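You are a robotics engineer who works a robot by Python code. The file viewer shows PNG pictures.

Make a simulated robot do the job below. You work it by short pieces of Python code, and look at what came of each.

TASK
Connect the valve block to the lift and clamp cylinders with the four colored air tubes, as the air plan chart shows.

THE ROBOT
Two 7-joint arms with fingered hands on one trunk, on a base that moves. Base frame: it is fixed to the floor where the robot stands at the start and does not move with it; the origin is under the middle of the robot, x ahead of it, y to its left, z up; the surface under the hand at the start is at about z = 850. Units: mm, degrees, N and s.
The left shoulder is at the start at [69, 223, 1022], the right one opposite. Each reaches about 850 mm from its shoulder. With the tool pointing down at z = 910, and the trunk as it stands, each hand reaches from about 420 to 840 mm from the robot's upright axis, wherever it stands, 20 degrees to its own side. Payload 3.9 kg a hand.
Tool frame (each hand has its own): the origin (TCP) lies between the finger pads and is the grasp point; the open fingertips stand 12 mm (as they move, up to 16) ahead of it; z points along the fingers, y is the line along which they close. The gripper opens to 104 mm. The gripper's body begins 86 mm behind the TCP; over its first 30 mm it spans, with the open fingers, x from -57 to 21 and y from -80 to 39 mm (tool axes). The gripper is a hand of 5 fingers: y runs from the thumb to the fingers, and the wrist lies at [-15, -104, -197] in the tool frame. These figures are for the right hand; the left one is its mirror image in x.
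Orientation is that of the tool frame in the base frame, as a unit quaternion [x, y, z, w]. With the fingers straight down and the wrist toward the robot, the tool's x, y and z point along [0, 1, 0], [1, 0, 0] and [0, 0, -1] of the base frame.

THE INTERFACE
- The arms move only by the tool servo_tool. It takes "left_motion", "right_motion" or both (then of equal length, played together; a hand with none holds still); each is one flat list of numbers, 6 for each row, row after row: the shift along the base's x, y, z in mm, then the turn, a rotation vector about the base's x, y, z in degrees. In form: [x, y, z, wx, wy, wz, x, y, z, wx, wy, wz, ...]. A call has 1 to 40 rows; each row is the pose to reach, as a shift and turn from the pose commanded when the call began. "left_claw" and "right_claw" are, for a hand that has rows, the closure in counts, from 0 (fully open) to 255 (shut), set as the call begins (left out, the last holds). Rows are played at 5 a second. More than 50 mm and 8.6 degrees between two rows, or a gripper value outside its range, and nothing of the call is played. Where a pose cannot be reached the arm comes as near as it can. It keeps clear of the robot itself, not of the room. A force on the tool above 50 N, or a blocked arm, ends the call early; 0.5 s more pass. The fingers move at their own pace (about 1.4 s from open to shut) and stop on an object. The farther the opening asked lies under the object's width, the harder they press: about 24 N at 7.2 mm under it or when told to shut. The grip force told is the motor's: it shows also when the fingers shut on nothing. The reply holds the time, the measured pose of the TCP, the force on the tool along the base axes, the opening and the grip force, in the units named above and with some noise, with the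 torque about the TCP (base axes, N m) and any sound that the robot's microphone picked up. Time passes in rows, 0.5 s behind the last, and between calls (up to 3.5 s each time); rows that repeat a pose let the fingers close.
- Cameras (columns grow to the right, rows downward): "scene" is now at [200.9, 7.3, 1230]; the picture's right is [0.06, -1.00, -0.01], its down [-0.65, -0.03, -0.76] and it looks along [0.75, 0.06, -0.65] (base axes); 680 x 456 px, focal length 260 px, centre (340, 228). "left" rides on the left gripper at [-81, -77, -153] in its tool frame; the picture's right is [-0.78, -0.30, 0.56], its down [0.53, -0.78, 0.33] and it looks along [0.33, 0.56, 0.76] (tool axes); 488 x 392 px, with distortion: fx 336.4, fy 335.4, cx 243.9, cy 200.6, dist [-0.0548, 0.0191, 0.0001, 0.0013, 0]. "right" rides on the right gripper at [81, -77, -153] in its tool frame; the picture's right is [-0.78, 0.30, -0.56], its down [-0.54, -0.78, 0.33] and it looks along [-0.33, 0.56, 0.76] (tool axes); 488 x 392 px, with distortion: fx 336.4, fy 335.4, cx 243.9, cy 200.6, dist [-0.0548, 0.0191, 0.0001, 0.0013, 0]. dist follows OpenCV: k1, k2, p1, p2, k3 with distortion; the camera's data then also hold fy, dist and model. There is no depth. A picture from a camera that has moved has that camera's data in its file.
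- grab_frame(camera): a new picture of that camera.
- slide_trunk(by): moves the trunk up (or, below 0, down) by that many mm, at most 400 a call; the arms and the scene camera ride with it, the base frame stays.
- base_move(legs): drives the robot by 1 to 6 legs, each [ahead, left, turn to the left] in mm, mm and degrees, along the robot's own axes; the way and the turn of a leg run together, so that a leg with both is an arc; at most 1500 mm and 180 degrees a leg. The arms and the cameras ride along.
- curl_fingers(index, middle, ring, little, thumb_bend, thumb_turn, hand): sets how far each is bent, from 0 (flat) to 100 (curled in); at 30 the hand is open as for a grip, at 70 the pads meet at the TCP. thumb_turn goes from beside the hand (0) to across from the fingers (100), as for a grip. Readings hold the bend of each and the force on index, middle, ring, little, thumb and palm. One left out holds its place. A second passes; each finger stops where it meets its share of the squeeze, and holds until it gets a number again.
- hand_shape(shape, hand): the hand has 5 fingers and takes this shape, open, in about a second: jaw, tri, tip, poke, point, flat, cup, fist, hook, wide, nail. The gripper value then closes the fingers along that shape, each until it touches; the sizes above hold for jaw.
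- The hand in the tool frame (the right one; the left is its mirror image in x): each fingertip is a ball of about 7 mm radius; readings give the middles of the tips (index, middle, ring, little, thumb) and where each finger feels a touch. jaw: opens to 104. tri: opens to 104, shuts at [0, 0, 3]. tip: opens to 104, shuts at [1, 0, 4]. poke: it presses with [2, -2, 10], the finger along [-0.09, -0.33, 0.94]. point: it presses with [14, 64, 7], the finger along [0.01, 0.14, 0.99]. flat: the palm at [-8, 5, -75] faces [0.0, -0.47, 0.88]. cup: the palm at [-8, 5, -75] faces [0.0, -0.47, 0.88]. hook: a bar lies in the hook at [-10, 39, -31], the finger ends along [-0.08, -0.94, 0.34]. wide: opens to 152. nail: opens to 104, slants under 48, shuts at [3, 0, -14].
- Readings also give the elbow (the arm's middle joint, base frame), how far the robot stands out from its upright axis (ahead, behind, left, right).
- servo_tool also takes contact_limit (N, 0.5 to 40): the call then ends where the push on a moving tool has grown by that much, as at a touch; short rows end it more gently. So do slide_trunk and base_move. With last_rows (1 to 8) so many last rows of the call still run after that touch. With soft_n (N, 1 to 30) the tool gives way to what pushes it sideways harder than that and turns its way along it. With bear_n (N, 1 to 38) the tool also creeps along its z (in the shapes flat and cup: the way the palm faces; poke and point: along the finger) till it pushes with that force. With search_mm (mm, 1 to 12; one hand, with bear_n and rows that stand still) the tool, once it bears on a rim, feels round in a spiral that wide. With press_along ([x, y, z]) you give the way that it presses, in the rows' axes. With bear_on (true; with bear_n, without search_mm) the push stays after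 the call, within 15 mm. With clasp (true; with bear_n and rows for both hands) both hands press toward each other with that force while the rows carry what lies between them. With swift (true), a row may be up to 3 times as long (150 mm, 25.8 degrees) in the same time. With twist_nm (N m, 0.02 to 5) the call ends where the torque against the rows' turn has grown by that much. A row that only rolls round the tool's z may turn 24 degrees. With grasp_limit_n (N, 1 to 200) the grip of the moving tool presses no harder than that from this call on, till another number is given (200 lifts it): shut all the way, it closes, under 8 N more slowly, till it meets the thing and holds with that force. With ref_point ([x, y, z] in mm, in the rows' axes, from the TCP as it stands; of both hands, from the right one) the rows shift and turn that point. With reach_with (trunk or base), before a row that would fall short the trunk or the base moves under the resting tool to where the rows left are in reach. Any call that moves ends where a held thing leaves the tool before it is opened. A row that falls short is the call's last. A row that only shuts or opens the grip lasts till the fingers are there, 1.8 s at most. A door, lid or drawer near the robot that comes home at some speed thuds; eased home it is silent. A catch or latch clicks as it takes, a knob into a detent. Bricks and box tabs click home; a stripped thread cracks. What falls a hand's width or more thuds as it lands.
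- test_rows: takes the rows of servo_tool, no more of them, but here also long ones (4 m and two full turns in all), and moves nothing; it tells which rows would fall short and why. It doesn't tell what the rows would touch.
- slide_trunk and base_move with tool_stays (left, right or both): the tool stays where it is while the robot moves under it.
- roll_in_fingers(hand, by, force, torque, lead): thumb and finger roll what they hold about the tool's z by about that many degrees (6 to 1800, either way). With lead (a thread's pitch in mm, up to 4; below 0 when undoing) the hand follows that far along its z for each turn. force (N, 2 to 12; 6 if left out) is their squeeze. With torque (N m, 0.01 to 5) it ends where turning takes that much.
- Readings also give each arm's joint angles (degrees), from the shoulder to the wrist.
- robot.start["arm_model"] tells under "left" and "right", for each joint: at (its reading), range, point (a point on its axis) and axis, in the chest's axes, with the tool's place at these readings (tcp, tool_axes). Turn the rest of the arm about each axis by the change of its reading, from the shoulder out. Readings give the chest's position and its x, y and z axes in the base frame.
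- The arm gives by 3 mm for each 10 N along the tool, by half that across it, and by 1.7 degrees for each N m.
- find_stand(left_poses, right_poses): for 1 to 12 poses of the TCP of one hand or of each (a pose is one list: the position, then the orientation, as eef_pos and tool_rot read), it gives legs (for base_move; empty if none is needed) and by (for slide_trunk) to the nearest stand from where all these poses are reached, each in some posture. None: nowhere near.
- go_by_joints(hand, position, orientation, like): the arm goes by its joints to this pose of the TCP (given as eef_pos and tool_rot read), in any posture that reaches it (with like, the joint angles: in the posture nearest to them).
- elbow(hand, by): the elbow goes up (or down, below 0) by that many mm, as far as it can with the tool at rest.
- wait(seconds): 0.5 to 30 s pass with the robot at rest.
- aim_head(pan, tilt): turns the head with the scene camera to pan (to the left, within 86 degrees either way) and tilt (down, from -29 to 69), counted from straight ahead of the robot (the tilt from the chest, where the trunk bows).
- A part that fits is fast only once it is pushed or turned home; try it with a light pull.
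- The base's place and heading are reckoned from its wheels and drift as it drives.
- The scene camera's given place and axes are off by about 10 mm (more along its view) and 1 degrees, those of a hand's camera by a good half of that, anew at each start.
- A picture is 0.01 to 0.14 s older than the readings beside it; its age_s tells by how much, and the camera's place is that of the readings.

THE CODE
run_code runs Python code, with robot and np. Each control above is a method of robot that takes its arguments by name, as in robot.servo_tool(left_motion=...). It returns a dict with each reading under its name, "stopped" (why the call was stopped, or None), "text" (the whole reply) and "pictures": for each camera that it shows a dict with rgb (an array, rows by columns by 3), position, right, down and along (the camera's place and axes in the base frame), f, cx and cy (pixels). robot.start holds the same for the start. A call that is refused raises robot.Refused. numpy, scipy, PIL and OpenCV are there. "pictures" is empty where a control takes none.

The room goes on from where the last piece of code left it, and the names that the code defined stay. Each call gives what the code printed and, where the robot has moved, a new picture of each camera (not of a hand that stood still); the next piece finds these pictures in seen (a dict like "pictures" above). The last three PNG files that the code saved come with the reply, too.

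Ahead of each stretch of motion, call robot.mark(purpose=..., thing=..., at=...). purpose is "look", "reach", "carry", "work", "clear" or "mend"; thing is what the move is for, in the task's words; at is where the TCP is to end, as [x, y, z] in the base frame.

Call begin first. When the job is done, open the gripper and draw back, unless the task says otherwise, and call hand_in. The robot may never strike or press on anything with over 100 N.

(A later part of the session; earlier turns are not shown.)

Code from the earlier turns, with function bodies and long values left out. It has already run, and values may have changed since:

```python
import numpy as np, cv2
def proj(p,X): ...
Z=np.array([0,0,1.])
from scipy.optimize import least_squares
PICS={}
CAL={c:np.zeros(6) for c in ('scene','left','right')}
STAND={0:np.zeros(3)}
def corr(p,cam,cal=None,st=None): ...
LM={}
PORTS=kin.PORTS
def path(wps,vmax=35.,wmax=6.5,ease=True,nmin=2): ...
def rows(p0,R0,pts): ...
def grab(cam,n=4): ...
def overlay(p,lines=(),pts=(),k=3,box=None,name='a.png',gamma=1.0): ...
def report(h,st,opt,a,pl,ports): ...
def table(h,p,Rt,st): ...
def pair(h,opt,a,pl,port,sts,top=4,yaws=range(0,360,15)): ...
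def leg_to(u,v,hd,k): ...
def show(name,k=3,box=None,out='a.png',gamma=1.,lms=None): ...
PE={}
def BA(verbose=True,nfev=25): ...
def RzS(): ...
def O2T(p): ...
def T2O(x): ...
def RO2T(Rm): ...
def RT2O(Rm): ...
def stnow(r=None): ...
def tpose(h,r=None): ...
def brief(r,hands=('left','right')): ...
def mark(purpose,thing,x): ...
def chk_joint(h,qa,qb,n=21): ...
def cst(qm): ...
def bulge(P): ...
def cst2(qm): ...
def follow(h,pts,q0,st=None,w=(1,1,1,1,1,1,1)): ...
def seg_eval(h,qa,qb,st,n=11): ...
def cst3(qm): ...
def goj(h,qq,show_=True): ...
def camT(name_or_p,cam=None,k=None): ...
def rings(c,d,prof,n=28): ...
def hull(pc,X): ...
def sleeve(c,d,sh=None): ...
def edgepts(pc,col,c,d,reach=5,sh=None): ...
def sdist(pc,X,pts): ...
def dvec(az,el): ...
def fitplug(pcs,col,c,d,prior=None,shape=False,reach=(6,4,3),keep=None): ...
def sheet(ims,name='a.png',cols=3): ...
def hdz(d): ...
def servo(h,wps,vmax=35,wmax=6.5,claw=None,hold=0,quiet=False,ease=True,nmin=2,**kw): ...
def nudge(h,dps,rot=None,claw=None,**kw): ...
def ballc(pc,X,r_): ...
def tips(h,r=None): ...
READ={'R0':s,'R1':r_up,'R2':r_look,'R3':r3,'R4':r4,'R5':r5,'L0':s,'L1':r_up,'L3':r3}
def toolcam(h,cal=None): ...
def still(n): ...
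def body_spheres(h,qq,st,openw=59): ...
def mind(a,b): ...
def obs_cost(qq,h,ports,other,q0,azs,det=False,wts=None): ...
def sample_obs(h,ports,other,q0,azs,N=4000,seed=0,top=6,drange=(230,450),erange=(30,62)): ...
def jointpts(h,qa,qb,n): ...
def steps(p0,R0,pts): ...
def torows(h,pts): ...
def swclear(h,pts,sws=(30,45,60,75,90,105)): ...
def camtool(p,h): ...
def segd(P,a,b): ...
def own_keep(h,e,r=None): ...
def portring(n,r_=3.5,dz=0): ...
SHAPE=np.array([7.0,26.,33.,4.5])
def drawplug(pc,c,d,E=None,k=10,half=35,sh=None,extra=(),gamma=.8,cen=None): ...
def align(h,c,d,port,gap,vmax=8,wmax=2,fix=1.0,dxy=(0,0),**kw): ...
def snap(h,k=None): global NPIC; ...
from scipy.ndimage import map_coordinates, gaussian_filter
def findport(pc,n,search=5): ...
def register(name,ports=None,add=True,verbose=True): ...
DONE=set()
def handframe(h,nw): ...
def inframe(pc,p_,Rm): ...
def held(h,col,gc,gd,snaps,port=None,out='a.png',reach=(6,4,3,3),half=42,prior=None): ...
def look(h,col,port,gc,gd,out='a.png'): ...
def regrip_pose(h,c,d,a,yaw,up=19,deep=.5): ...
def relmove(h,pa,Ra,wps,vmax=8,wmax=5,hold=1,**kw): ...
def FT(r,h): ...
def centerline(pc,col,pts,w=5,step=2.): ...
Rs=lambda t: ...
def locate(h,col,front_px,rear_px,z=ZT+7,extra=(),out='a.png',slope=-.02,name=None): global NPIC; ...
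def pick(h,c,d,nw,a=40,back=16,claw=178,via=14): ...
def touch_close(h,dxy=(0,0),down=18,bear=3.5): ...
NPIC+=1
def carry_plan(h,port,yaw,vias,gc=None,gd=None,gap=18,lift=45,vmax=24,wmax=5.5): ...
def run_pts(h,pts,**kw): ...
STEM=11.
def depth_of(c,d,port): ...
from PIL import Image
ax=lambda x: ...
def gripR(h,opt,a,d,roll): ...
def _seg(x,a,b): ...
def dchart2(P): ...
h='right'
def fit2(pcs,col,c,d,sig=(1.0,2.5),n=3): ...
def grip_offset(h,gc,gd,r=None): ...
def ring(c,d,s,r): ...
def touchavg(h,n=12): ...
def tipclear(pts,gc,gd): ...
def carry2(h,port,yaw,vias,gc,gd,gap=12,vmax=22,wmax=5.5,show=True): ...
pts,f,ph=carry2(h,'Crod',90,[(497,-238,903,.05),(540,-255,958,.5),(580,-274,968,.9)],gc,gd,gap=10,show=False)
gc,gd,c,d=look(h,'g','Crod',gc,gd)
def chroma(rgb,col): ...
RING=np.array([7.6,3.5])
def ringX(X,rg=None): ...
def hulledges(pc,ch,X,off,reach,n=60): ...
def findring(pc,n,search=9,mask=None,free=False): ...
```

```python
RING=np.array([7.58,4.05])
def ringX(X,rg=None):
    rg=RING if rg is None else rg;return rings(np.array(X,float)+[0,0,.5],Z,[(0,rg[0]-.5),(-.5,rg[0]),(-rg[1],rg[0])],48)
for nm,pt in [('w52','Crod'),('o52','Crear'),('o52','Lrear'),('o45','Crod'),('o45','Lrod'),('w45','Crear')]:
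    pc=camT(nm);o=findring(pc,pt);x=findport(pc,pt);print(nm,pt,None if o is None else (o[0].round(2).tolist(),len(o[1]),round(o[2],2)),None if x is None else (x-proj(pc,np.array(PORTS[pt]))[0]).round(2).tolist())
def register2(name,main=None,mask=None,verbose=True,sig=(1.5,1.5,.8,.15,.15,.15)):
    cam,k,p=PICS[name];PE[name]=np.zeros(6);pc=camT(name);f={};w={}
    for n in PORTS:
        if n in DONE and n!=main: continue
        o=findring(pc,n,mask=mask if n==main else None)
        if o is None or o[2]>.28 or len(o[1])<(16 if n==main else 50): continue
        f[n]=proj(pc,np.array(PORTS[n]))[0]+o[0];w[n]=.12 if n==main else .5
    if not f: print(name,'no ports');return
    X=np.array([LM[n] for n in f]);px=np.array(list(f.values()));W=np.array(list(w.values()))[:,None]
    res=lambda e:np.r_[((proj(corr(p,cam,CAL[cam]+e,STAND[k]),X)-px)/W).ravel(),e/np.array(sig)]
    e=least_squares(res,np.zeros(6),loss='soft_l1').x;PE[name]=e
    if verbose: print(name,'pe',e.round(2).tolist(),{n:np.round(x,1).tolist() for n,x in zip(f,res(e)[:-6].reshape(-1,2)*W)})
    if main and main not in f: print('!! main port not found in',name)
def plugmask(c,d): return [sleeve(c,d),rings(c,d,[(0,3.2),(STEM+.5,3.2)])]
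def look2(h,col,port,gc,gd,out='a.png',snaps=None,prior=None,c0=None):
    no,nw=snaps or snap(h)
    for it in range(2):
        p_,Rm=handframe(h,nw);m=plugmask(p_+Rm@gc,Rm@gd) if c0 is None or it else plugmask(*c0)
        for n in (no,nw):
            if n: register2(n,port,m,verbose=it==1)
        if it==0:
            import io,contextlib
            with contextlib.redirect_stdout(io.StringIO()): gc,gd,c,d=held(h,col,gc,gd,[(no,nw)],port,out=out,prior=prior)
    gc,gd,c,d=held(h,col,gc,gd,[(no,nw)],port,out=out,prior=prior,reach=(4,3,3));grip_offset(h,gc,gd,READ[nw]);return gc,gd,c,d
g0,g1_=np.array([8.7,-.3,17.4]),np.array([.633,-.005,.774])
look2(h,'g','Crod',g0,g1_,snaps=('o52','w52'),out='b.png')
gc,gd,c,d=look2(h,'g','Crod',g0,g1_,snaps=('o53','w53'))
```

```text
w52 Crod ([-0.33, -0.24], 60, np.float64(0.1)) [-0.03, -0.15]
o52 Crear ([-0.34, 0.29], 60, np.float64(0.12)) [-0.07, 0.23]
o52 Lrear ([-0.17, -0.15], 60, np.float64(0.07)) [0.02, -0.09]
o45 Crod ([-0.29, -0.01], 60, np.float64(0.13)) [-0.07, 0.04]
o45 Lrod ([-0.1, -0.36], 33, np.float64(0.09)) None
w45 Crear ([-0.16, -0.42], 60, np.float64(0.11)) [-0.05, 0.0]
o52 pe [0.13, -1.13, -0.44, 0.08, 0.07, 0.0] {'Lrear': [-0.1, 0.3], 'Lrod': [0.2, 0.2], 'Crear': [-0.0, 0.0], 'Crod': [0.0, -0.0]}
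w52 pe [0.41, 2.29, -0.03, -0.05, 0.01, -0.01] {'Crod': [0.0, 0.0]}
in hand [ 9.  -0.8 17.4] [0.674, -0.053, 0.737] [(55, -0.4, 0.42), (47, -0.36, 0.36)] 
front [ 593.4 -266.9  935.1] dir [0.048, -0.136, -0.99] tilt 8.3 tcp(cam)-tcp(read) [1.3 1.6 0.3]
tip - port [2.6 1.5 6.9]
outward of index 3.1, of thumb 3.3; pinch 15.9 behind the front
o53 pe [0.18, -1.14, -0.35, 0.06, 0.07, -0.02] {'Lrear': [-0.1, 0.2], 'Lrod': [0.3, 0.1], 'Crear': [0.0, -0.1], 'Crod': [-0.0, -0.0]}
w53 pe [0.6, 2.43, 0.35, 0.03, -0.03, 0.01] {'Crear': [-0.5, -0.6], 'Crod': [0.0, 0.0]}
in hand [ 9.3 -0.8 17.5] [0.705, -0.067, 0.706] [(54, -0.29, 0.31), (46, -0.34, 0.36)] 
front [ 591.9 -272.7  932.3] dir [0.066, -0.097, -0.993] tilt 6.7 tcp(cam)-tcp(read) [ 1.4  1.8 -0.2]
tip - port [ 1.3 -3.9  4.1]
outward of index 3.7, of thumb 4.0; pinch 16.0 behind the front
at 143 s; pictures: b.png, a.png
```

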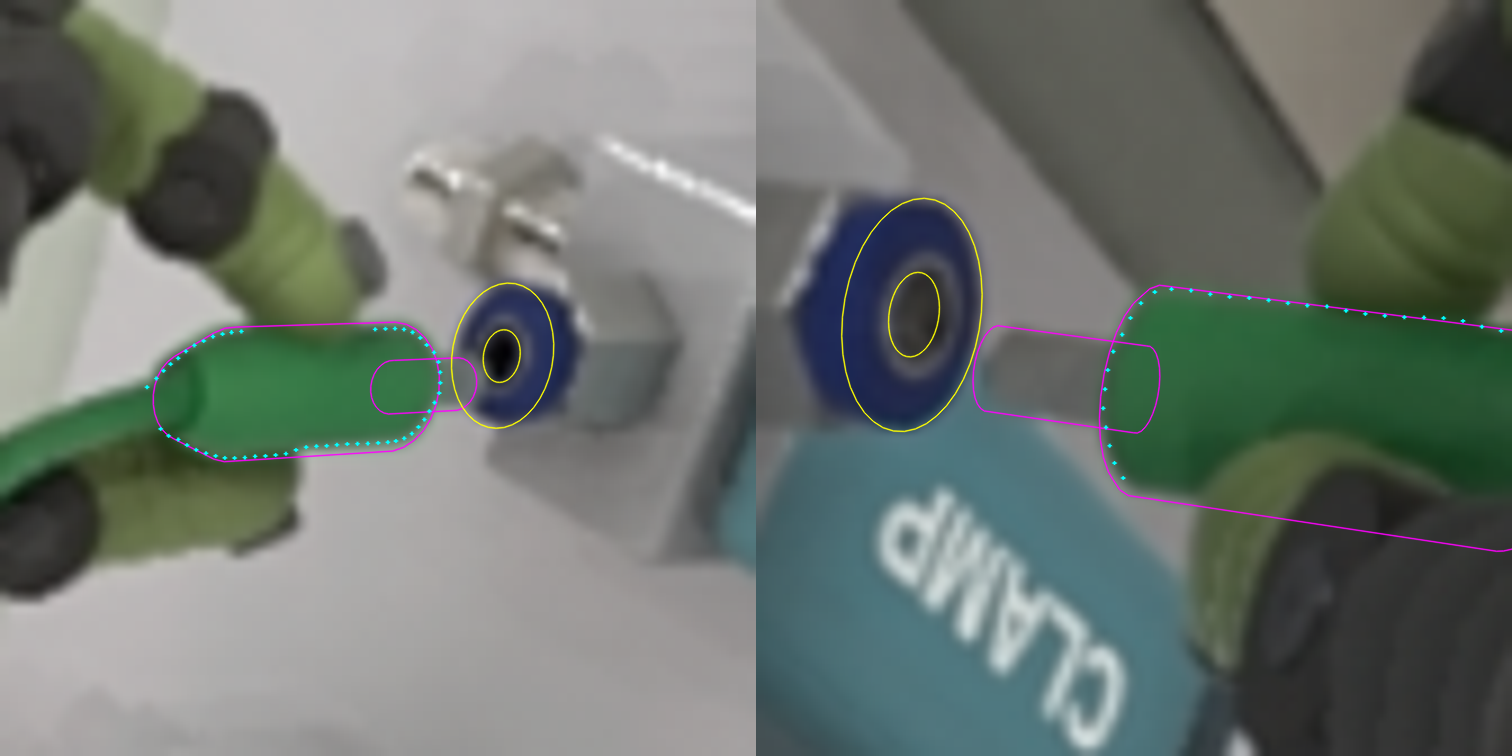

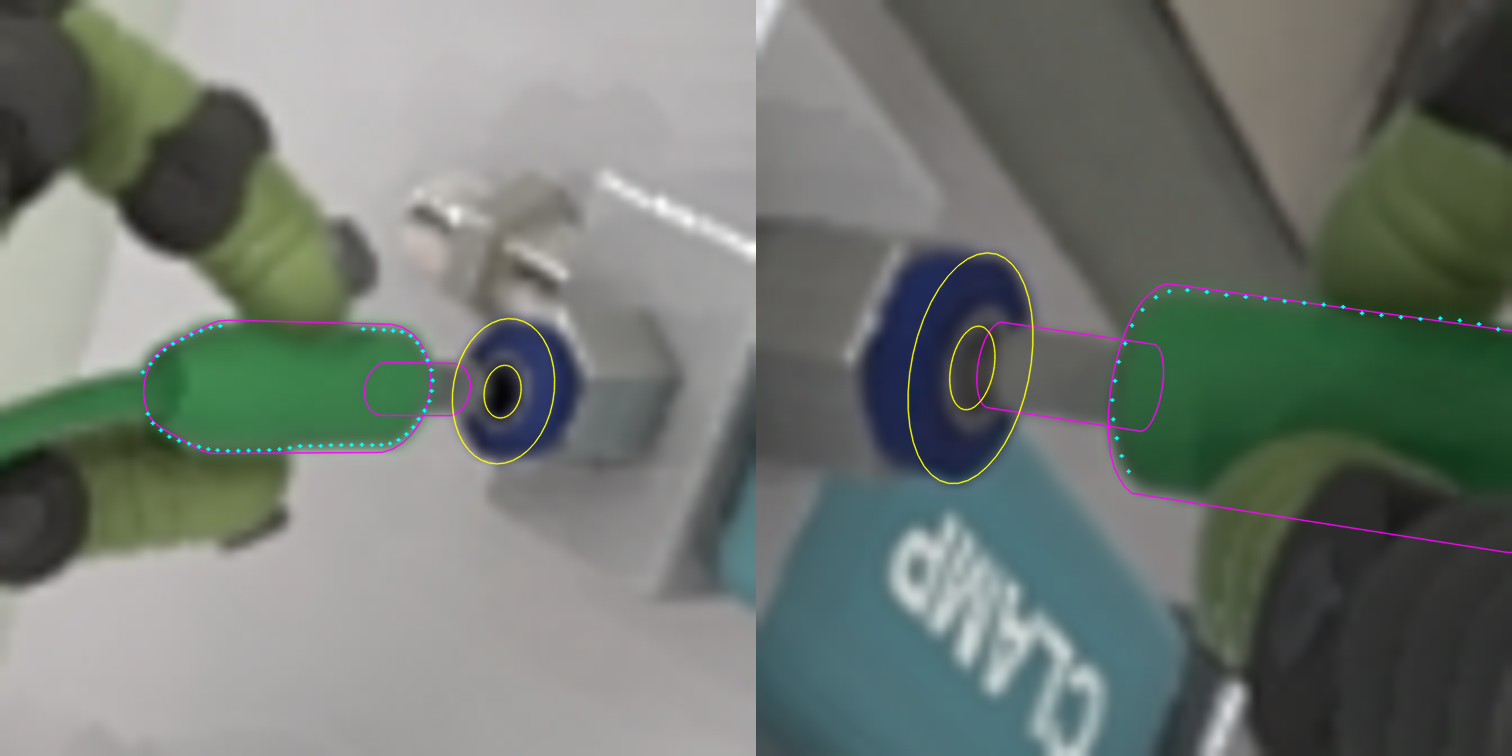

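```python
def fitplug(pcs,col,c,d,prior=None,shape=False,reach=(6,4,3),keep=None,bsig=.5):
    c=np.array(c,float);d=np.array(d,float);d/=np.linalg.norm(d);sh=SHAPE.copy();m=len(pcs)
    for rc in reach:
        E=[edgepts(pc,col,c,d,rc,sh) for pc in pcs]
        if keep: E=[e[keep(i,e)] if len(e) else e for i,e in enumerate(E)]
        W=[]
        for pc,e in zip(pcs,E):   # the tapered rear, where the tube leaves, counts less
            if not len(e): W.append(np.zeros(0));continue
            a_,b_=proj(pc,np.array([c,c-26*d]));t=(e-a_)@(b_-a_)/((b_-a_)@(b_-a_));r_=proj(pc,c-33*d)[0];wt=np.where(t>1.02,.5,1.)
            wt[np.linalg.norm(e-r_,axis=1)<5.2*pc['f']/np.linalg.norm(c-pc['position'])]=.15;W.append(wt)
        a=np.cross(d,[.3,.5,.81]);a/=np.linalg.norm(a);b=np.cross(d,a);c0,d0=c.copy(),d.copy()
        def un(x):
            dd=d0+a*x[3]/30+b*x[4]/30;return c0+x[:3],dd/np.linalg.norm(dd)
        def res(x):
            cc,dd=un(x);X=sleeve(cc,dd,sh);o=[(sdist(pc,X,e)-x[5+i])*W[i] for i,(pc,e) in enumerate(zip(pcs,E)) if len(e)]
            if prior: o.append(np.atleast_1d(prior(cc,dd)))
            o.append(x[:5]*.02);o.append((x[5:]+.2)*.25/bsig);return np.concatenate(o)
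        sol=least_squares(res,np.zeros(5+m),loss='soft_l1',f_scale=.3);c,d=un(sol.x)
    info=[(len(e),round(float(sol.x[5+i]),2),round(float(np.median(abs(sdist(pc,sleeve(c,d,sh),e)-sol.x[5+i]))),2)) for i,(pc,e) in enumerate(zip(pcs,E)) if len(e)]
    return c,d,sh,E,info
look2(h,'g','Crod',g0,g1_,snaps=('o52','w52'),out='b.png')
gc,gd,c,d=look2(h,'g','Crod',g0,g1_,snaps=('o53','w53'))
```

```text
o52 pe [0.11, -1.13, -0.47, 0.09, 0.08, 0.01] {'Lrear': [-0.1, 0.3], 'Lrod': [0.2, 0.2], 'Crear': [-0.1, 0.1], 'Crod': [0.0, -0.0]}
w52 pe [0.38, 2.27, -0.03, -0.05, 0.01, -0.01] {'Crod': [0.0, 0.0]}
in hand [ 7.9  0.2 18.4] [0.58, 0.012, 0.814] [(55, -0.79, 0.22), (46, -0.38, 0.12)] 
front [ 592.5 -265.4  934.9] dir [-0.016, -0.014, -1.0] tilt 1.2 tcp(cam)-tcp(read) [1.3 1.6 0.2]
tip - port [0.9 4.3 6.6]
outward of index 2.6, of thumb 2.8; pinch 16.4 behind the front
o53 pe [0.19, -1.14, -0.34, 0.05, 0.07, -0.01] {'Lrear': [-0.1, 0.2], 'Lrod': [0.3, 0.1], 'Crear': [0.0, -0.1], 'Crod': [-0.0, -0.0]}
w53 pe [0.6, 2.43, 0.35, 0.03, -0.03, 0.01] {'Crear': [-0.5, -0.6], 'Crod': [0.0, 0.0]}
in hand [ 7.7  0.2 18.7] [0.58, 0.014, 0.815] [(55, -0.67, 0.17), (46, -0.2, 0.19)] 
front [ 590.9 -270.6  932.4] dir [-0.012, 0.07, -0.997] tilt 4.1 tcp(cam)-tcp(read) [ 1.4  1.8 -0.2]
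tip - port [-0.6  0.   4.1]
outward of index 3.0, of thumb 3.2; pinch 16.5 behind the front
at 143 s; pictures: b.png, a.png
```

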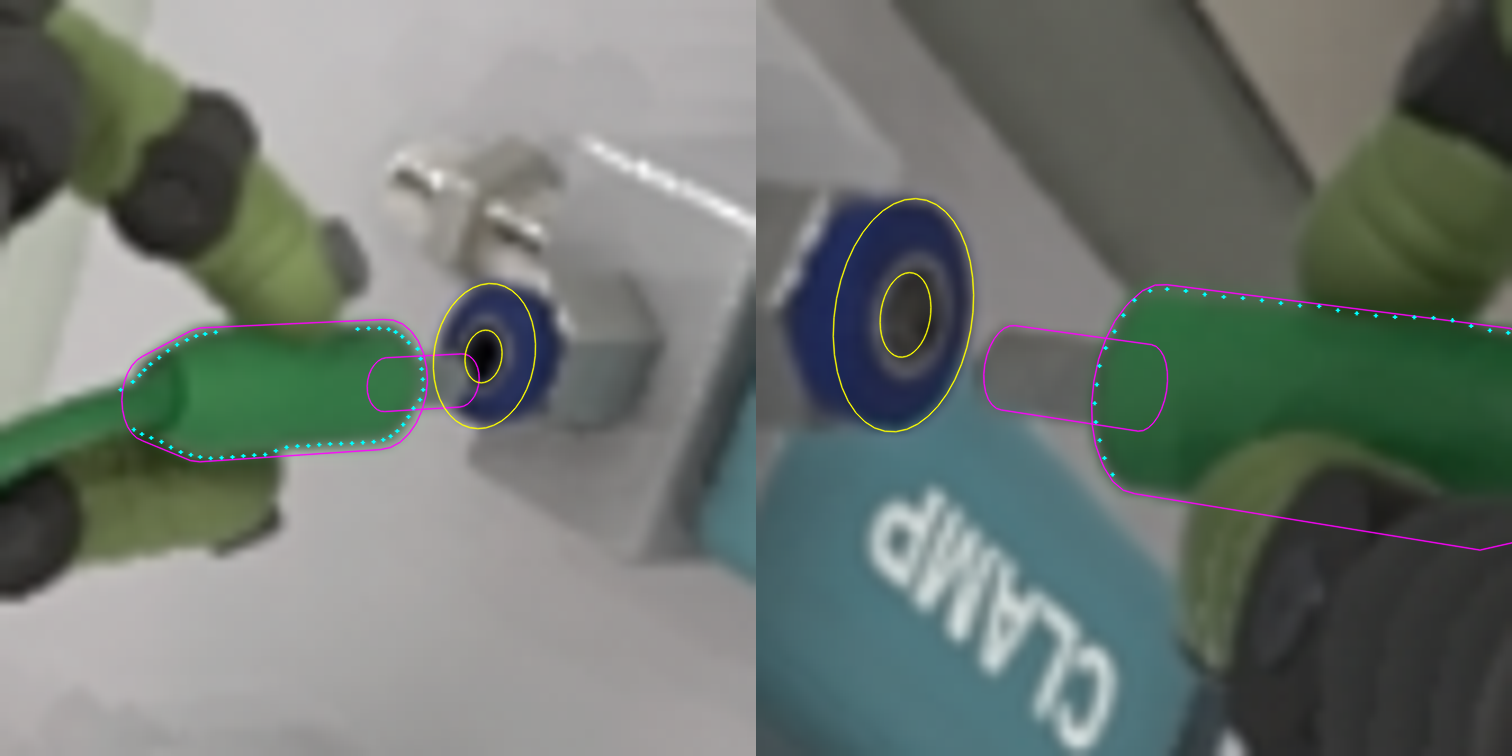

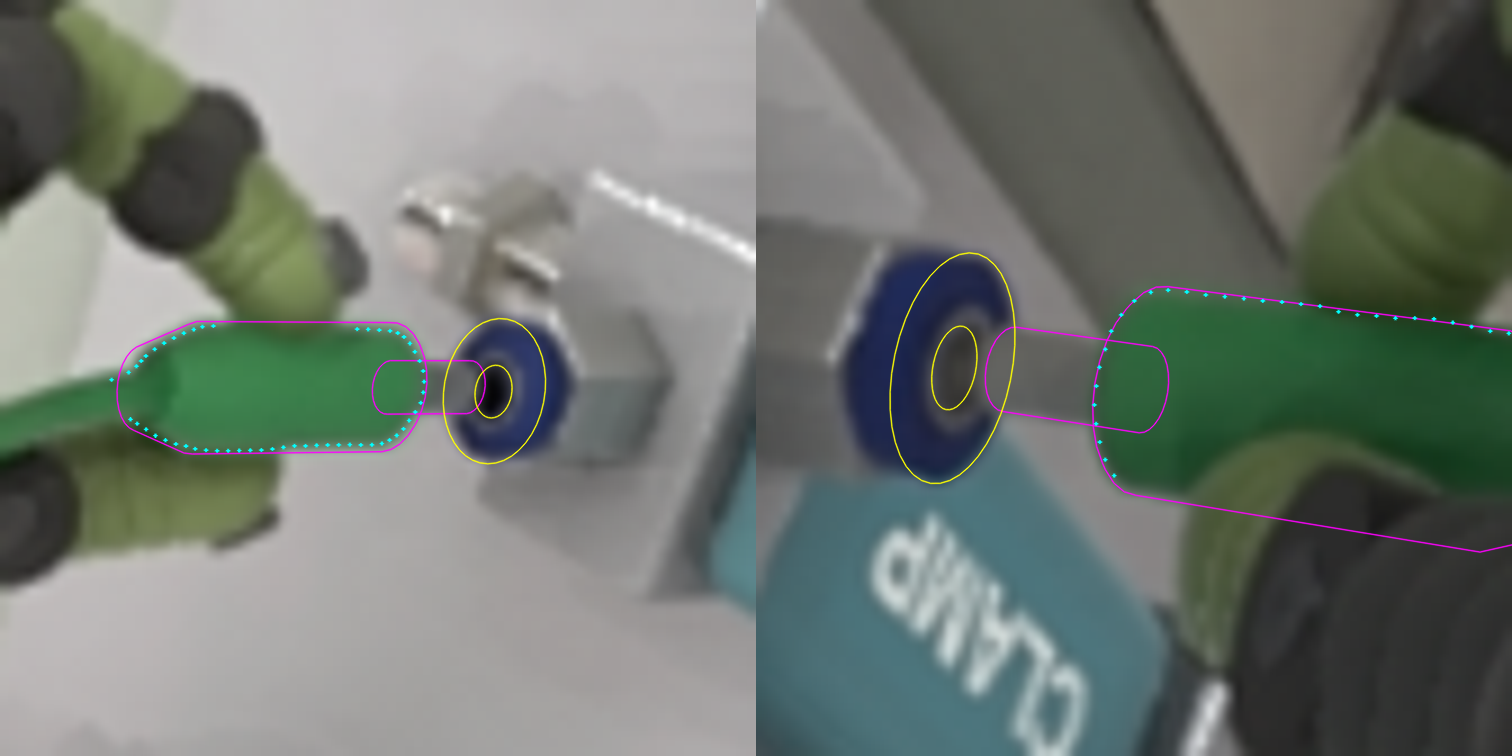

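```python
_chroma_n=chroma
def chroma(rgb,col):
    f=rgb.astype(np.float32);r_,g_,b_=f[...,0],f[...,1],f[...,2]
    return {'g':np.minimum(.7*g_+.3*b_-r_,g_-b_),'r':r_-np.maximum(g_,b_),'b':b_-np.maximum(r_,g_),'y':2*(r_-.7*g_-.3*b_),'ring':b_-g_}[col]*1.3
print('linear colour measure, same pictures:');gc,gd,c,d=look2(h,'g','Crod',gc,gd,snaps=('o53','w53'),out='b.png')
```

```text
linear colour measure, same pictures:
o53 pe [0.37, -1.12, -0.38, 0.06, 0.08, -0.02] {'Lrear': [-0.1, 0.2], 'Lrod': [0.3, 0.2], 'Crear': [0.1, -0.0], 'Crod': [-0.0, -0.0]}
w53 pe [0.62, 2.48, 0.4, 0.04, -0.04, 0.02] {'Crear': [-0.7, -0.7], 'Crod': [0.0, 0.0]}
in hand [ 7.9  0.2 18.7] [0.609, -0.007, 0.793] [(55, -0.62, 0.09), (46, -0.28, 0.16)] 
front [ 590.9 -270.7  932.2] dir [0.008, 0.033, -0.999] tilt 2.0 tcp(cam)-tcp(read) [ 1.4  1.9 -0.2]
tip - port [-0.3 -0.5  3.9]
outward of index 3.4, of thumb 3.6; pinch 16.5 behind the front
at 143 s; pictures: b.png
```

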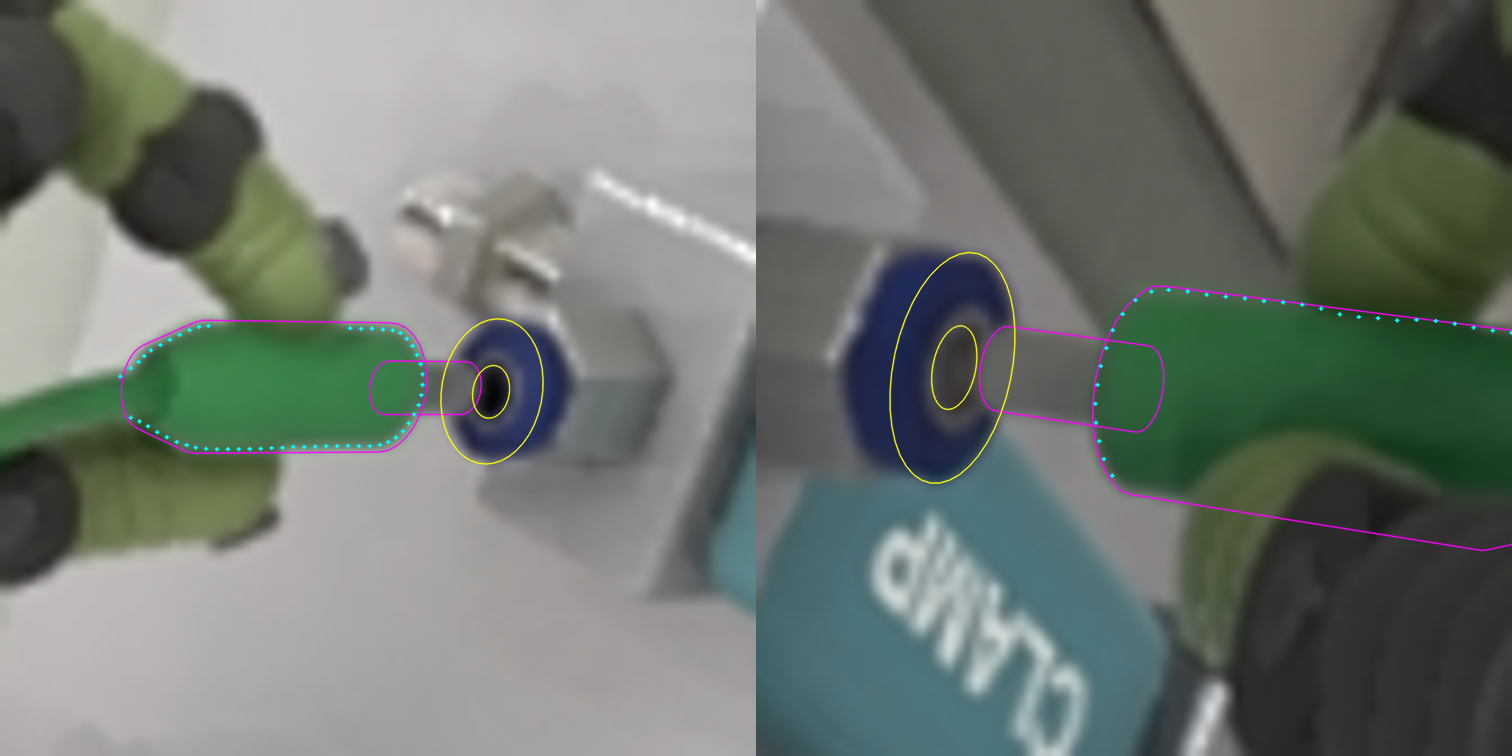

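```python
zs=np.arange(1,9)*1.2
r=nudge(h,[[min(.3,.08*z),min(.6,.15*z),-z] for z in zs],contact_limit=3)
print(r['right_fingertips'][0],r['right_fingertips'][4])
gc,gd,c,d=look2(h,'g','Crod',gc,gd);print('depth',depth_of(c,d,'Crod'))
```

```text
t 145.3 stopped: stopped in row 8 (right hand): the force on the tool changed by as much as was asked; the commanded pose now lies on the row's line, as far along as the tool got | trunk [-394.0, -3.0] chest [ 125.2 -434.9 1279.6]
right T [ 589.7 -277.   945.4] F(t) [ 0.1  0.3 -1.3] Tq [-0.04, 0.02, -0.02] w 8.9 gf 8.6 ff [8.1, 0.1, 0.1, 0.0, 8.1, 0.0] 
    q [47.2, 63.6, -64.4, 96.2, 123.3, -61.9, -136.2] sw 87 clear 127
  >> right_touch : [[-0.3, 5.5, 4.9], None, None, None, [-0.9, -6.9, 4.3]]
  >> right joints allow a turn about the tool's z of : [150.0, -160.0]
  >> stopped in row 8 (right hand) : the force on the tool changed by as much as was asked; the commanded pose now lies on the row's line, as far along as the tool got
[0.7, 10.0, 3.8] [0.7, -11.9, 3.1]
o54 pe [0.21, -0.98, -0.5, 0.05, 0.08, -0.08] {'Lrear': [0.0, 0.1], 'Lrod': [0.5, 0.1], 'Crear': [0.3, 0.1], 'Crod': [-0.0, -0.0]}
w54 pe [0.62, 1.38, -0.02, -0.04, 0.02, -0.01] {'Crod': [0.0, 0.0]}
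in hand [ 8.3  0.5 18.9] [0.612, 0.02, 0.791] [(55, -0.61, 0.14), (46, -0.3, 0.11)] 
front [ 590.9 -269.1  925.5] dir [-0.021, 0.03, -0.999] tilt 2.1 tcp(cam)-tcp(read) [1.6 2.3 0. ]
tip - port [-0.7  1.1 -2.7]
outward of index 3.2, of thumb 3.6; pinch 16.9 behind the front
depth 2.7368187342532337
at 145 s; pictures: scene, right, a.png
```

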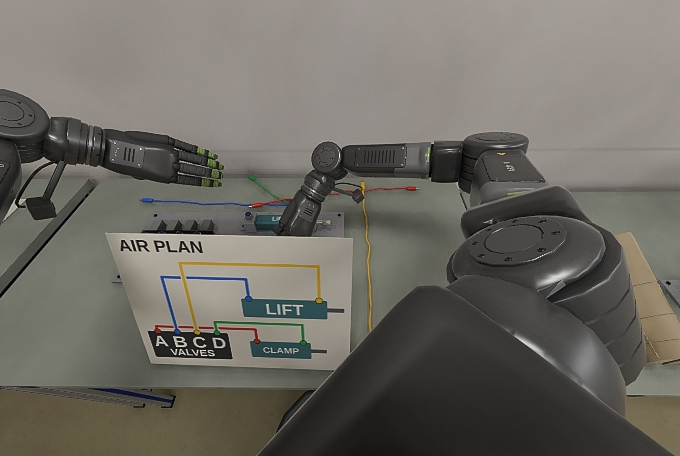

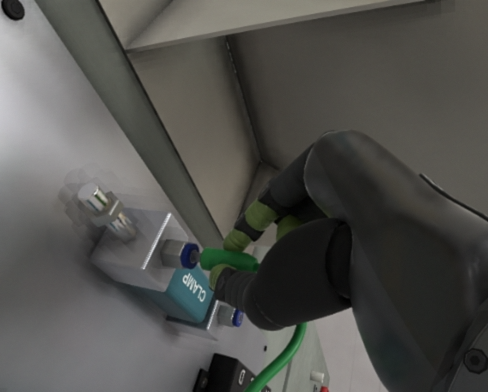

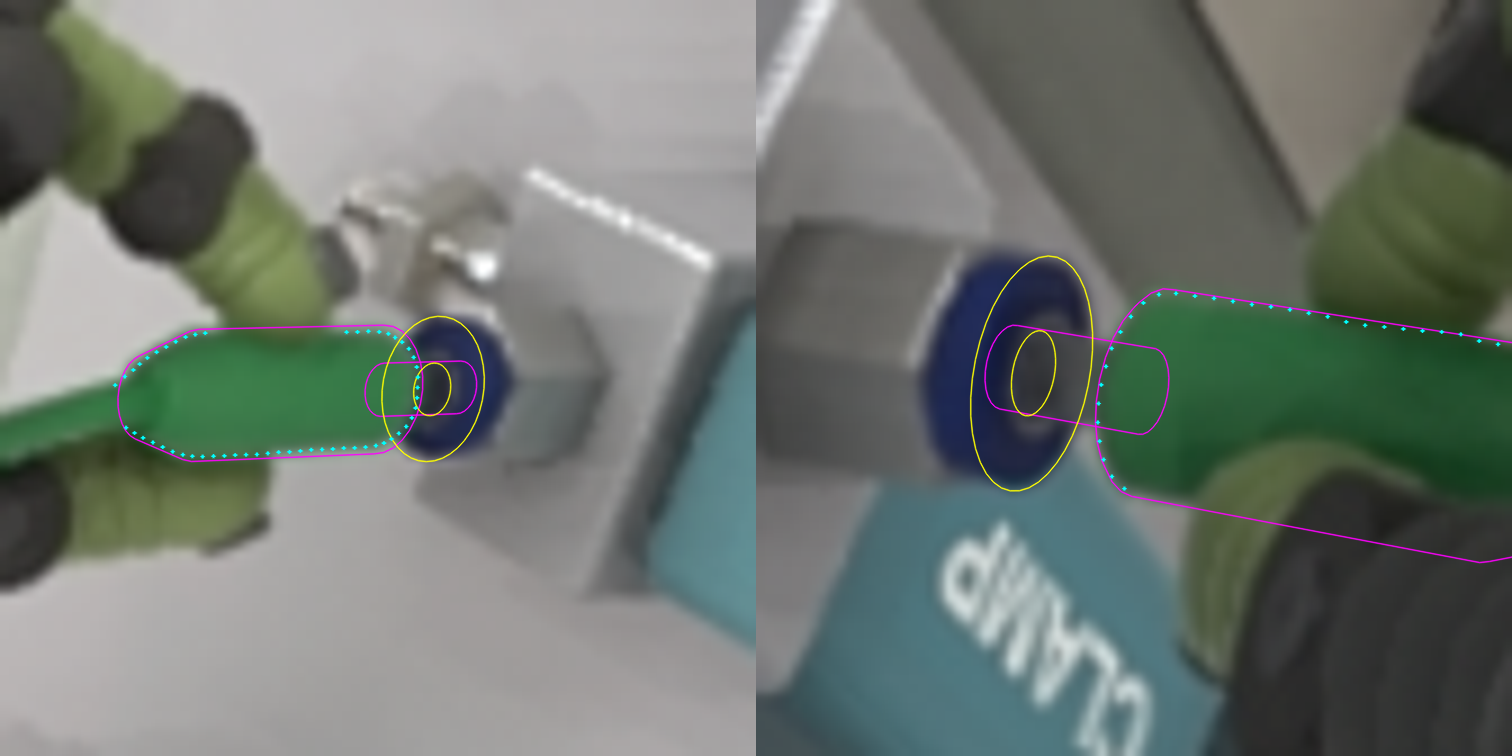

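```python
zs=np.arange(1,10)*1.3
r=nudge(h,[[0,.03*z,-z] for z in zs],contact_limit=8,grasp_limit_n=14)
print(r['right_fingertips'][0],r['right_fingertips'][4])
gc,gd,c,d=look2(h,'g','Crod',gc,gd);print('depth',depth_of(c,d,'Crod'))
```

```text
t 147.5 stopped: stopped in row 9 (right hand): the force on the tool changed by as much as was asked; the commanded pose now lies on the row's line, as far along as the tool got | trunk [-394.0, -3.0] chest [ 125.1 -434.8 1279.6]
right T [ 590.4 -274.6  944.7] F(t) [ 0.6  1.3 -0.1] Tq [0.05, -0.02, -0.01] w 8.6 gf 13.9 ff [13.0, 0.1, 0.1, 0.0, 12.2, 0.1] 
    q [46.7, 63.4, -64.0, 95.7, 123.7, -62.2, -136.8] sw 86 clear 127
  >> right_touch : [[3.4, 6.2, 4.4], None, None, None, [1.8, -5.7, 2.5]]
  >> right joints allow a turn about the tool's z of : [150.0, -170.0]
  >> stopped in row 9 (right hand) : the force on the tool changed by as much as was asked; the commanded pose now lies on the row's line, as far along as the tool got
[4.9, 11.0, 3.5] [1.7, -11.4, 2.8]
o55 pe [0.1, -0.89, -0.6, 0.06, 0.08, -0.07] {'Lrear': [0.1, 0.2], 'Lrod': [0.5, 0.1], 'Crear': [0.2, 0.1], 'Crod': [-0.0, -0.0]}
w55 pe [0.66, 2.69, 0.37, 0.04, -0.04, 0.02] {'Crear': [-0.6, -0.7], 'Crod': [0.0, 0.0]}
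in hand [10.1  0.1 18.8] [0.629, -0.05, 0.776] [(43, -0.61, 0.17), (47, -0.66, 0.24)] 
front [ 590.7 -269.7  922.8] dir [0.041, 0.01, -0.999] tilt 2.4 tcp(cam)-tcp(read) [ 0.5  0.8 -1. ]
tip - port [-0.2  0.4 -5.5]
outward of index 5.6, of thumb 3.6; pinch 16.4 behind the front
depth 5.503582848405813
at 148 s; pictures: scene, a.png
```

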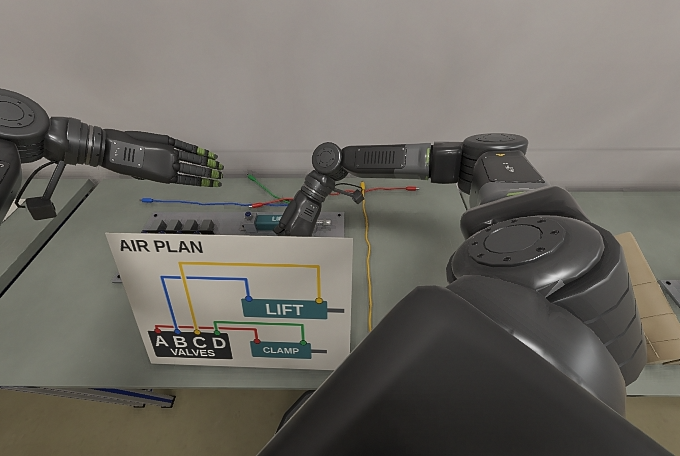

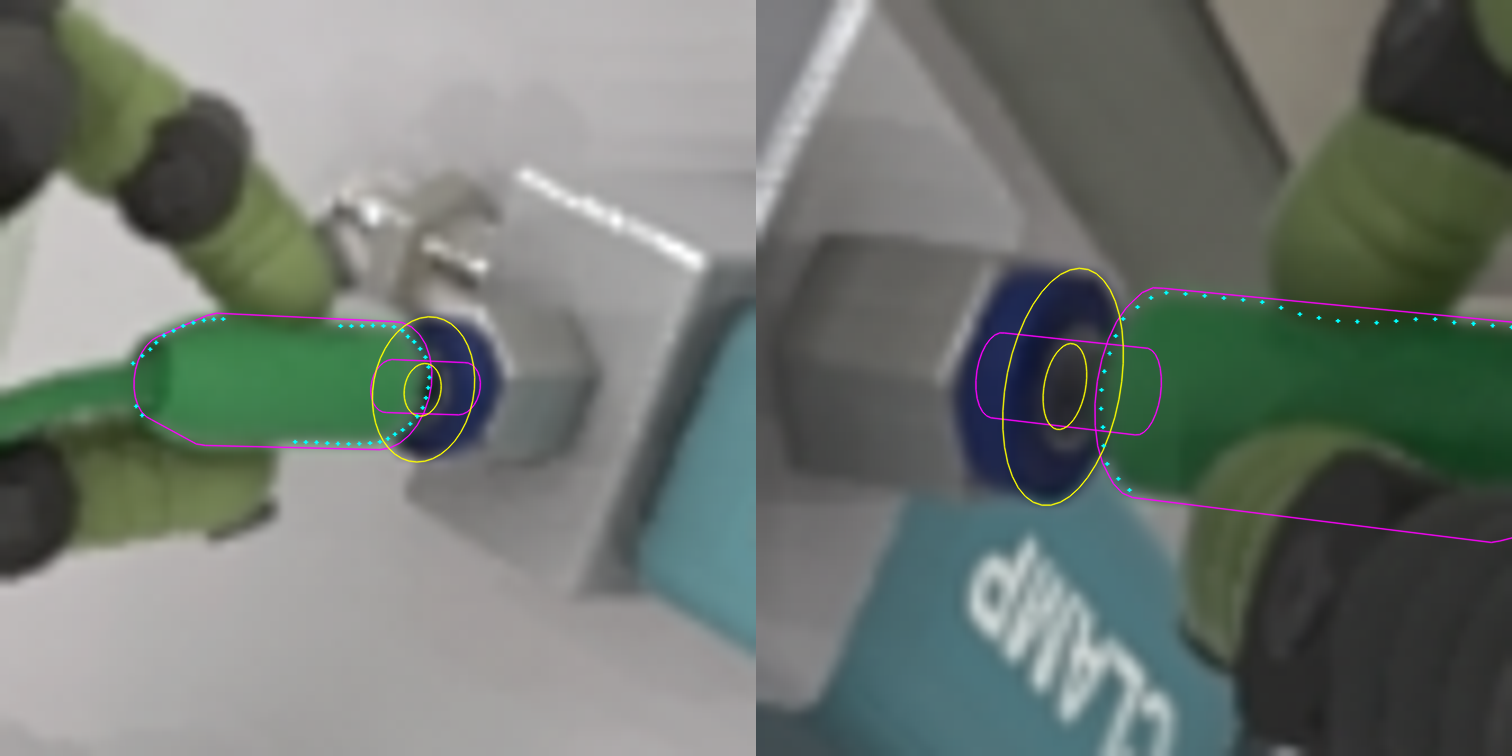

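```python
p_,R_=handframe(h,f'w{NPIC}');n_=np.array([-gd[2],0,gd[0]]);n_/=np.linalg.norm(n_)
X=np.array(PORTS['Crod']);X[2]=c[2]+18.5
dp=X-(p_+R_@(np.array([.5,-1.0,3.7])+.3*n_));print(dp)
r=nudge(h,[[0,0,0],[0,0,0],dp*.5,dp,dp],claw=203)
print(r['right_fingertips'][0],r['right_fingertips'][4])
gc,gd,c,d=look2(h,'g','Crod',gc-dp@R_,gd);print('depth',depth_of(c,d,'Crod'),'pinch pt',gc-18*gd)
```

```text
[-0.6  1.7  0.7]
t 149.4 stopped: None | trunk [-394.0, -3.0] chest [ 124.9 -434.9 1279.6]
right T [ 589.  -275.5  946.3] F(t) [0.  0.  0.1] Tq [0.03, 0.0, 0.01] w 19.8 gf 0.1 ff [0.0, 0.1, 0.0, 0.1, 0.0, 0.1] 
    q [46.9, 63.3, -63.9, 95.8, 123.6, -62.2, -136.5] sw 86 clear 127
  >> right joints allow a turn about the tool's z of : [150.0, -170.0]
[0.9, 17.7, 4.1] [-0.3, -18.0, 3.1]
o56 pe [0.09, -0.98, -0.65, 0.06, 0.08, -0.07] {'Lrear': [0.0, 0.2], 'Lrod': [0.5, 0.2], 'Crear': [0.2, 0.1], 'Crod': [-0.0, -0.0]}
w56 pe [0.31, 3.48, -0.05, -0.05, 0.01, -0.01] {'Crod': [0.0, 0.0]}
in hand [11.2  0.2 20.3] [0.619, -0.009, 0.785] [(67, -0.64, 0.13), (52, -0.46, 0.09)] 
front [ 590.8 -269.4  923.1] dir [0.003, 0.027, -1.0] tilt 1.5 tcp(cam)-tcp(read) [ 2.2  1.7 -0.5]
tip - port [-0.5  0.8 -5.2]
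outward of index 2.0, of thumb 1.7; pinch 19.8 behind the front
depth 5.205141192531073 pinch pt [0.  0.3 6.2]
at 149 s; pictures: scene, right, a.png
```

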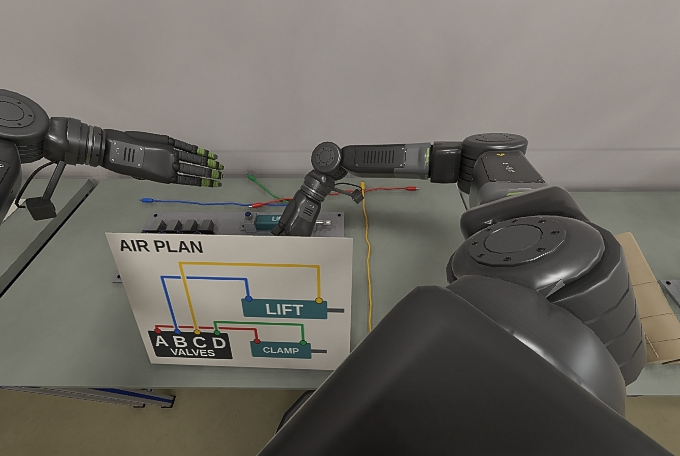

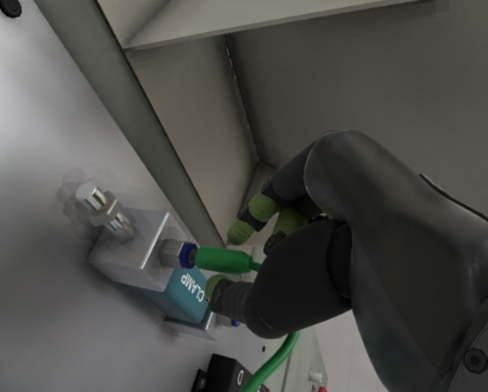

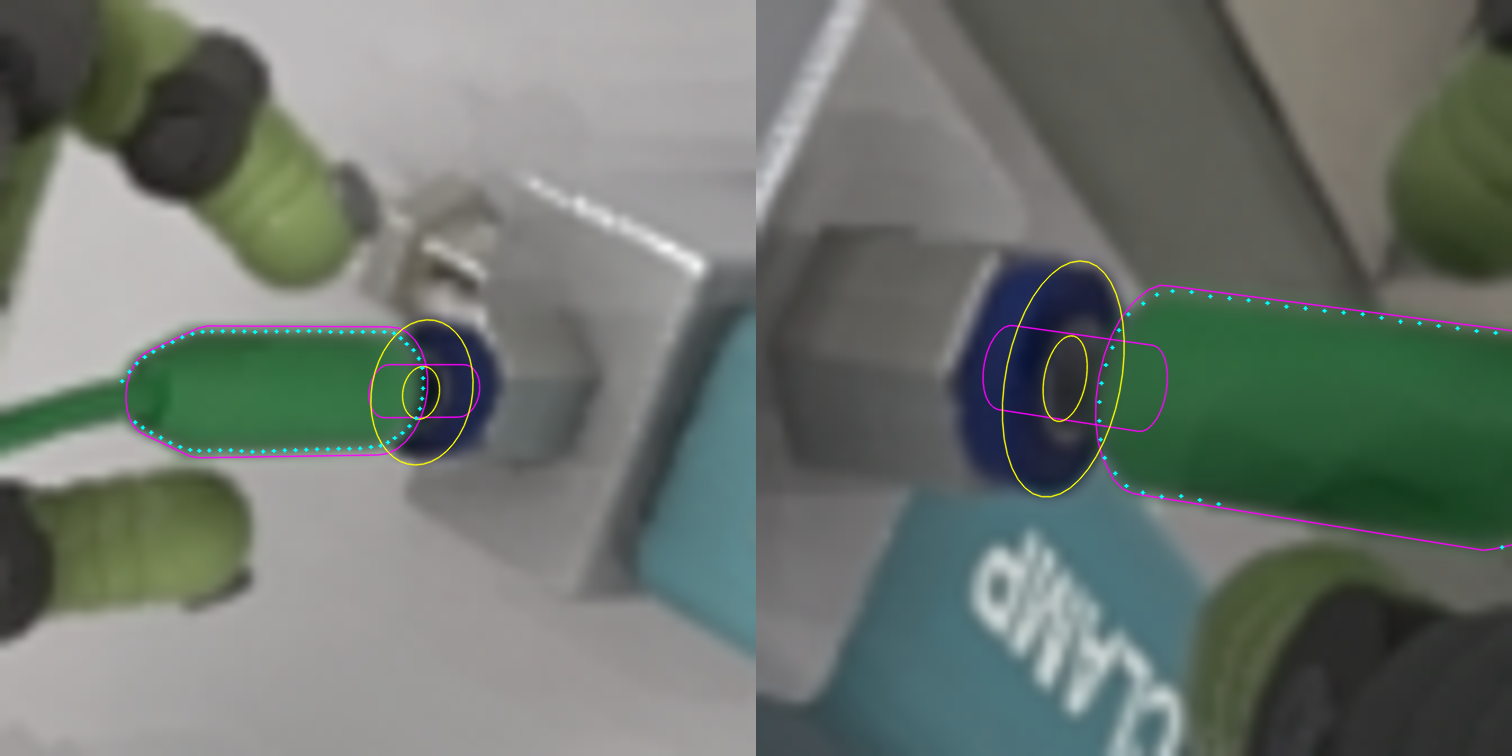

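```python
r=nudge(h,[[-.2,1.7,0],[-.2,1.7,0]])
zs=np.r_[0,0,0,np.arange(1,8)*1.8,12.6]
r=nudge(h,[[0,-.08*z,-z] for z in zs],claw=255,grasp_limit_n=200)
print(r['right_fingertips'][0],r['right_fingertips'][4],FT(r,h))
gc,gd,c,d=look2(h,'g','Crod',gc,gd);print('depth',depth_of(c,d,'Crod'))
```

```text
t 150.0 stopped: None | trunk [-394.0, -3.0] chest [ 124.9 -434.9 1279.6]
right T [ 589.1 -271.2  946.4] F(t) [ 0.3 -0.5 -0.2] Tq [-0.02, 0.0, 0.0] w 19.8 gf 0.1 ff [0.1, 0.0, 0.1, 0.1, 0.1, 0.1] 
    q [47.0, 62.9, -63.9, 95.7, 123.3, -62.2, -136.2] sw 86 clear 126
  >> right joints allow a turn about the tool's z of : [150.0, -170.0]
t 152.9 stopped: None | trunk [-394.0, -3.0] chest [ 122.3 -434.7 1278.6]
right T [ 588.4 -271.9  941.3] F(t) [-2.2  0.4 15.8] Tq [-0.07, 0.08, -0.02] w 5.7 gf 24.0 ff [25.1, 0.0, 0.0, 0.0, 22.3, 0.0] 
    q [46.1, 62.4, -63.6, 94.6, 123.7, -62.1, -137.8] sw 86 clear 124
  >> right_touch : [[1.3, 5.5, 3.7], None, None, None, [-0.7, -6.7, 0.5]]
  >> right joints allow a turn about the tool's z of : [160.0, -170.0]
[1.4, 8.3, 3.9] [-2.7, -11.1, 2.2] [-2.2  0.4 15.8]
!! main port not found in o57
!! main port not found in w57
o57 pe [0.09, -0.65, -0.08, 0.05, 0.04, 0.02] {'Lrear': [-0.2, 0.2], 'Lrod': [0.2, -0.1], 'Crear': [0.0, -0.1]}
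!! main port not found in o57
w57 pe [-0.54, 1.2, -0.1, -0.06, -0.03, 0.01] {'Crear': [-0.0, 0.1]}
!! main port not found in w57
in hand [10.9 -0.4 17. ] [0.54, -0.017, 0.842] [(42, -0.63, 0.53), (46, -0.04, 0.14)] 
front [ 589.6 -268.8  920.2] dir [0.009, 0.132, -0.991] tilt 7.6 tcp(cam)-tcp(read) [ 1.   0.4 -1.1]
tip - port [-1.6  2.6 -8. ]
outward of index -1.0, of thumb -3.5; pinch 17.9 behind the front
depth 8.018067315763574
at 153 s; pictures: scene, right, a.png
```

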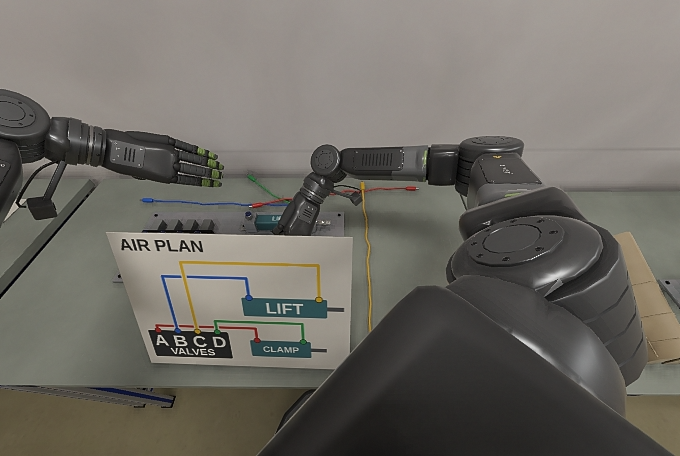

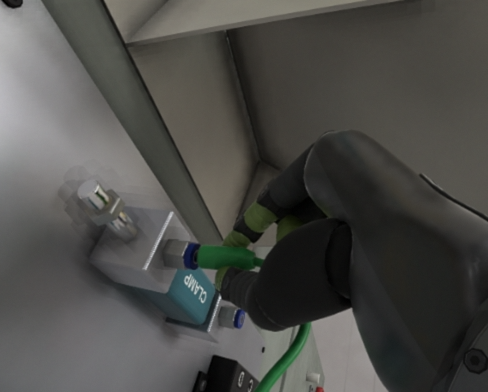

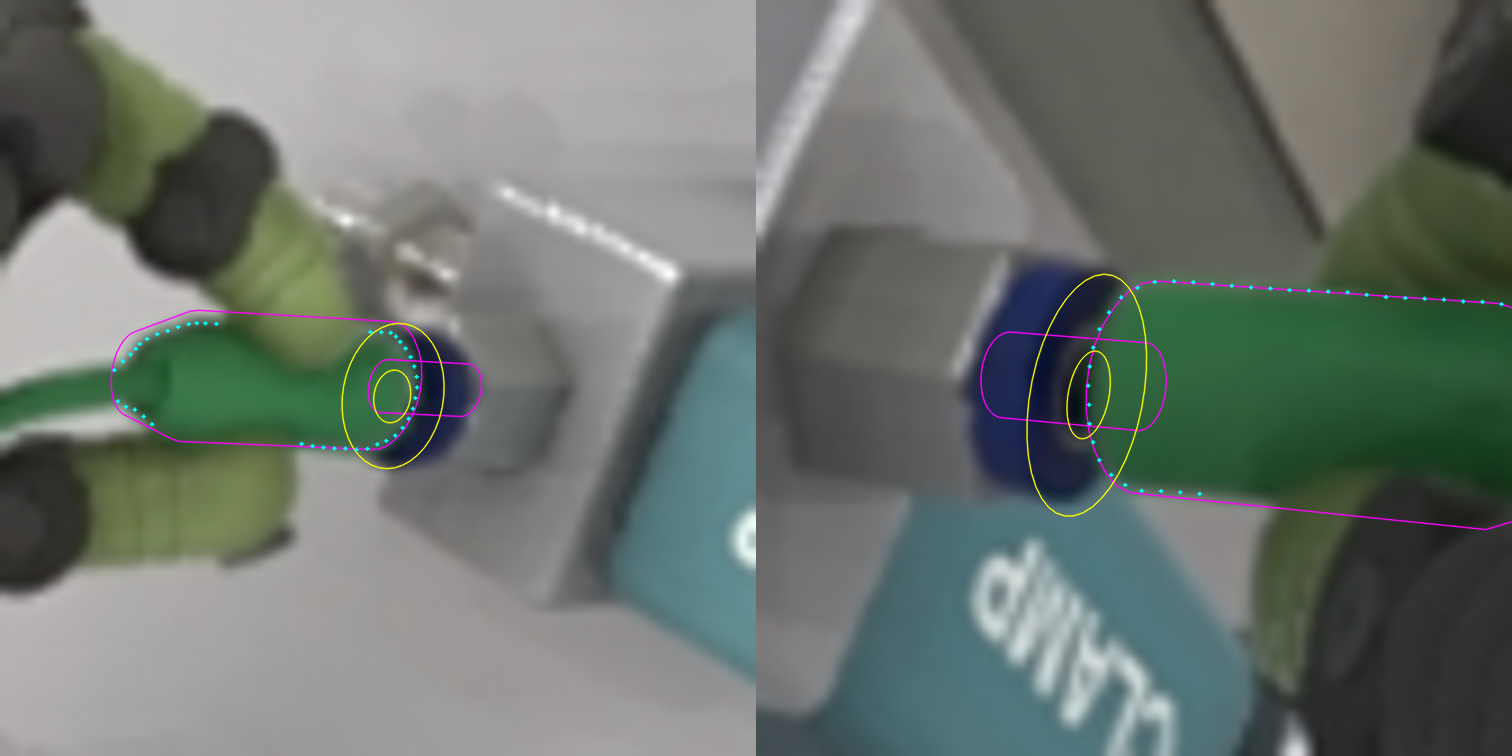

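```python
zs=np.r_[np.arange(1,6)*1.8,9,9]
r=nudge(h,[[-.1*z,-.12*z,-z] for z in zs])
print(r['right_fingertips'][0],r['right_fingertips'][4],FT(r,h))
gc,gd,c,d=look2(h,'g','Crod',gc,gd);print('depth',depth_of(c,d,'Crod'))
```

```text
t 154.4 stopped: None | trunk [-394.0, -3.0] chest [ 122.9 -435.4 1280.2]
right T [ 588.1 -272.1  935.2] F(t) [-0.3  3.4 18.6] Tq [-0.01, 0.1, -0.03] w 5.6 gf 23.9 ff [24.2, 0.0, 0.1, 0.1, 22.8, 0.1] 
    q [45.2, 62.1, -63.5, 94.1, 123.7, -61.5, -138.7] sw 86 clear 124
  >> left_mean force : [0.23, 0.28, -0.28]
  >> right_mean force : [-1.67, 3.03, 18.36]
  >> right_touch : [[0.4, 5.9, 3.8], None, None, None, [-2.6, -6.6, 1.3]]
  >> right joints allow a turn about the tool's z of : [160.0, -170.0]
  >> heard : snap
[1.4, 8.3, 3.9] [-5.1, -11.5, 2.2] [-0.3  3.4 18.4]
!! main port not found in o58
w58 no ports
o58 pe [0.15, -0.69, -0.11, 0.05, 0.03, 0.02] {'Lrear': [-0.2, 0.1], 'Lrod': [0.2, -0.1], 'Crear': [0.1, -0.1]}
!! main port not found in o58
w58 no ports
in hand [ 8.3 -0.6 15. ] [0.535, 0.011, 0.845] [(43, -0.92, 0.5), (50, 0.87, 0.18)] 
front [ 589.4 -268.5  916.6] dir [-0.018, 0.143, -0.99] tilt 8.3 tcp(cam)-tcp(read) [ 0.9  0.3 -1.8]
tip - port [ -2.1   3.  -11.6]
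outward of index 0.0, of thumb -4.5; pinch 15.5 behind the front
depth 11.616849384191482
at 154 s; pictures: scene, right, a.png
```

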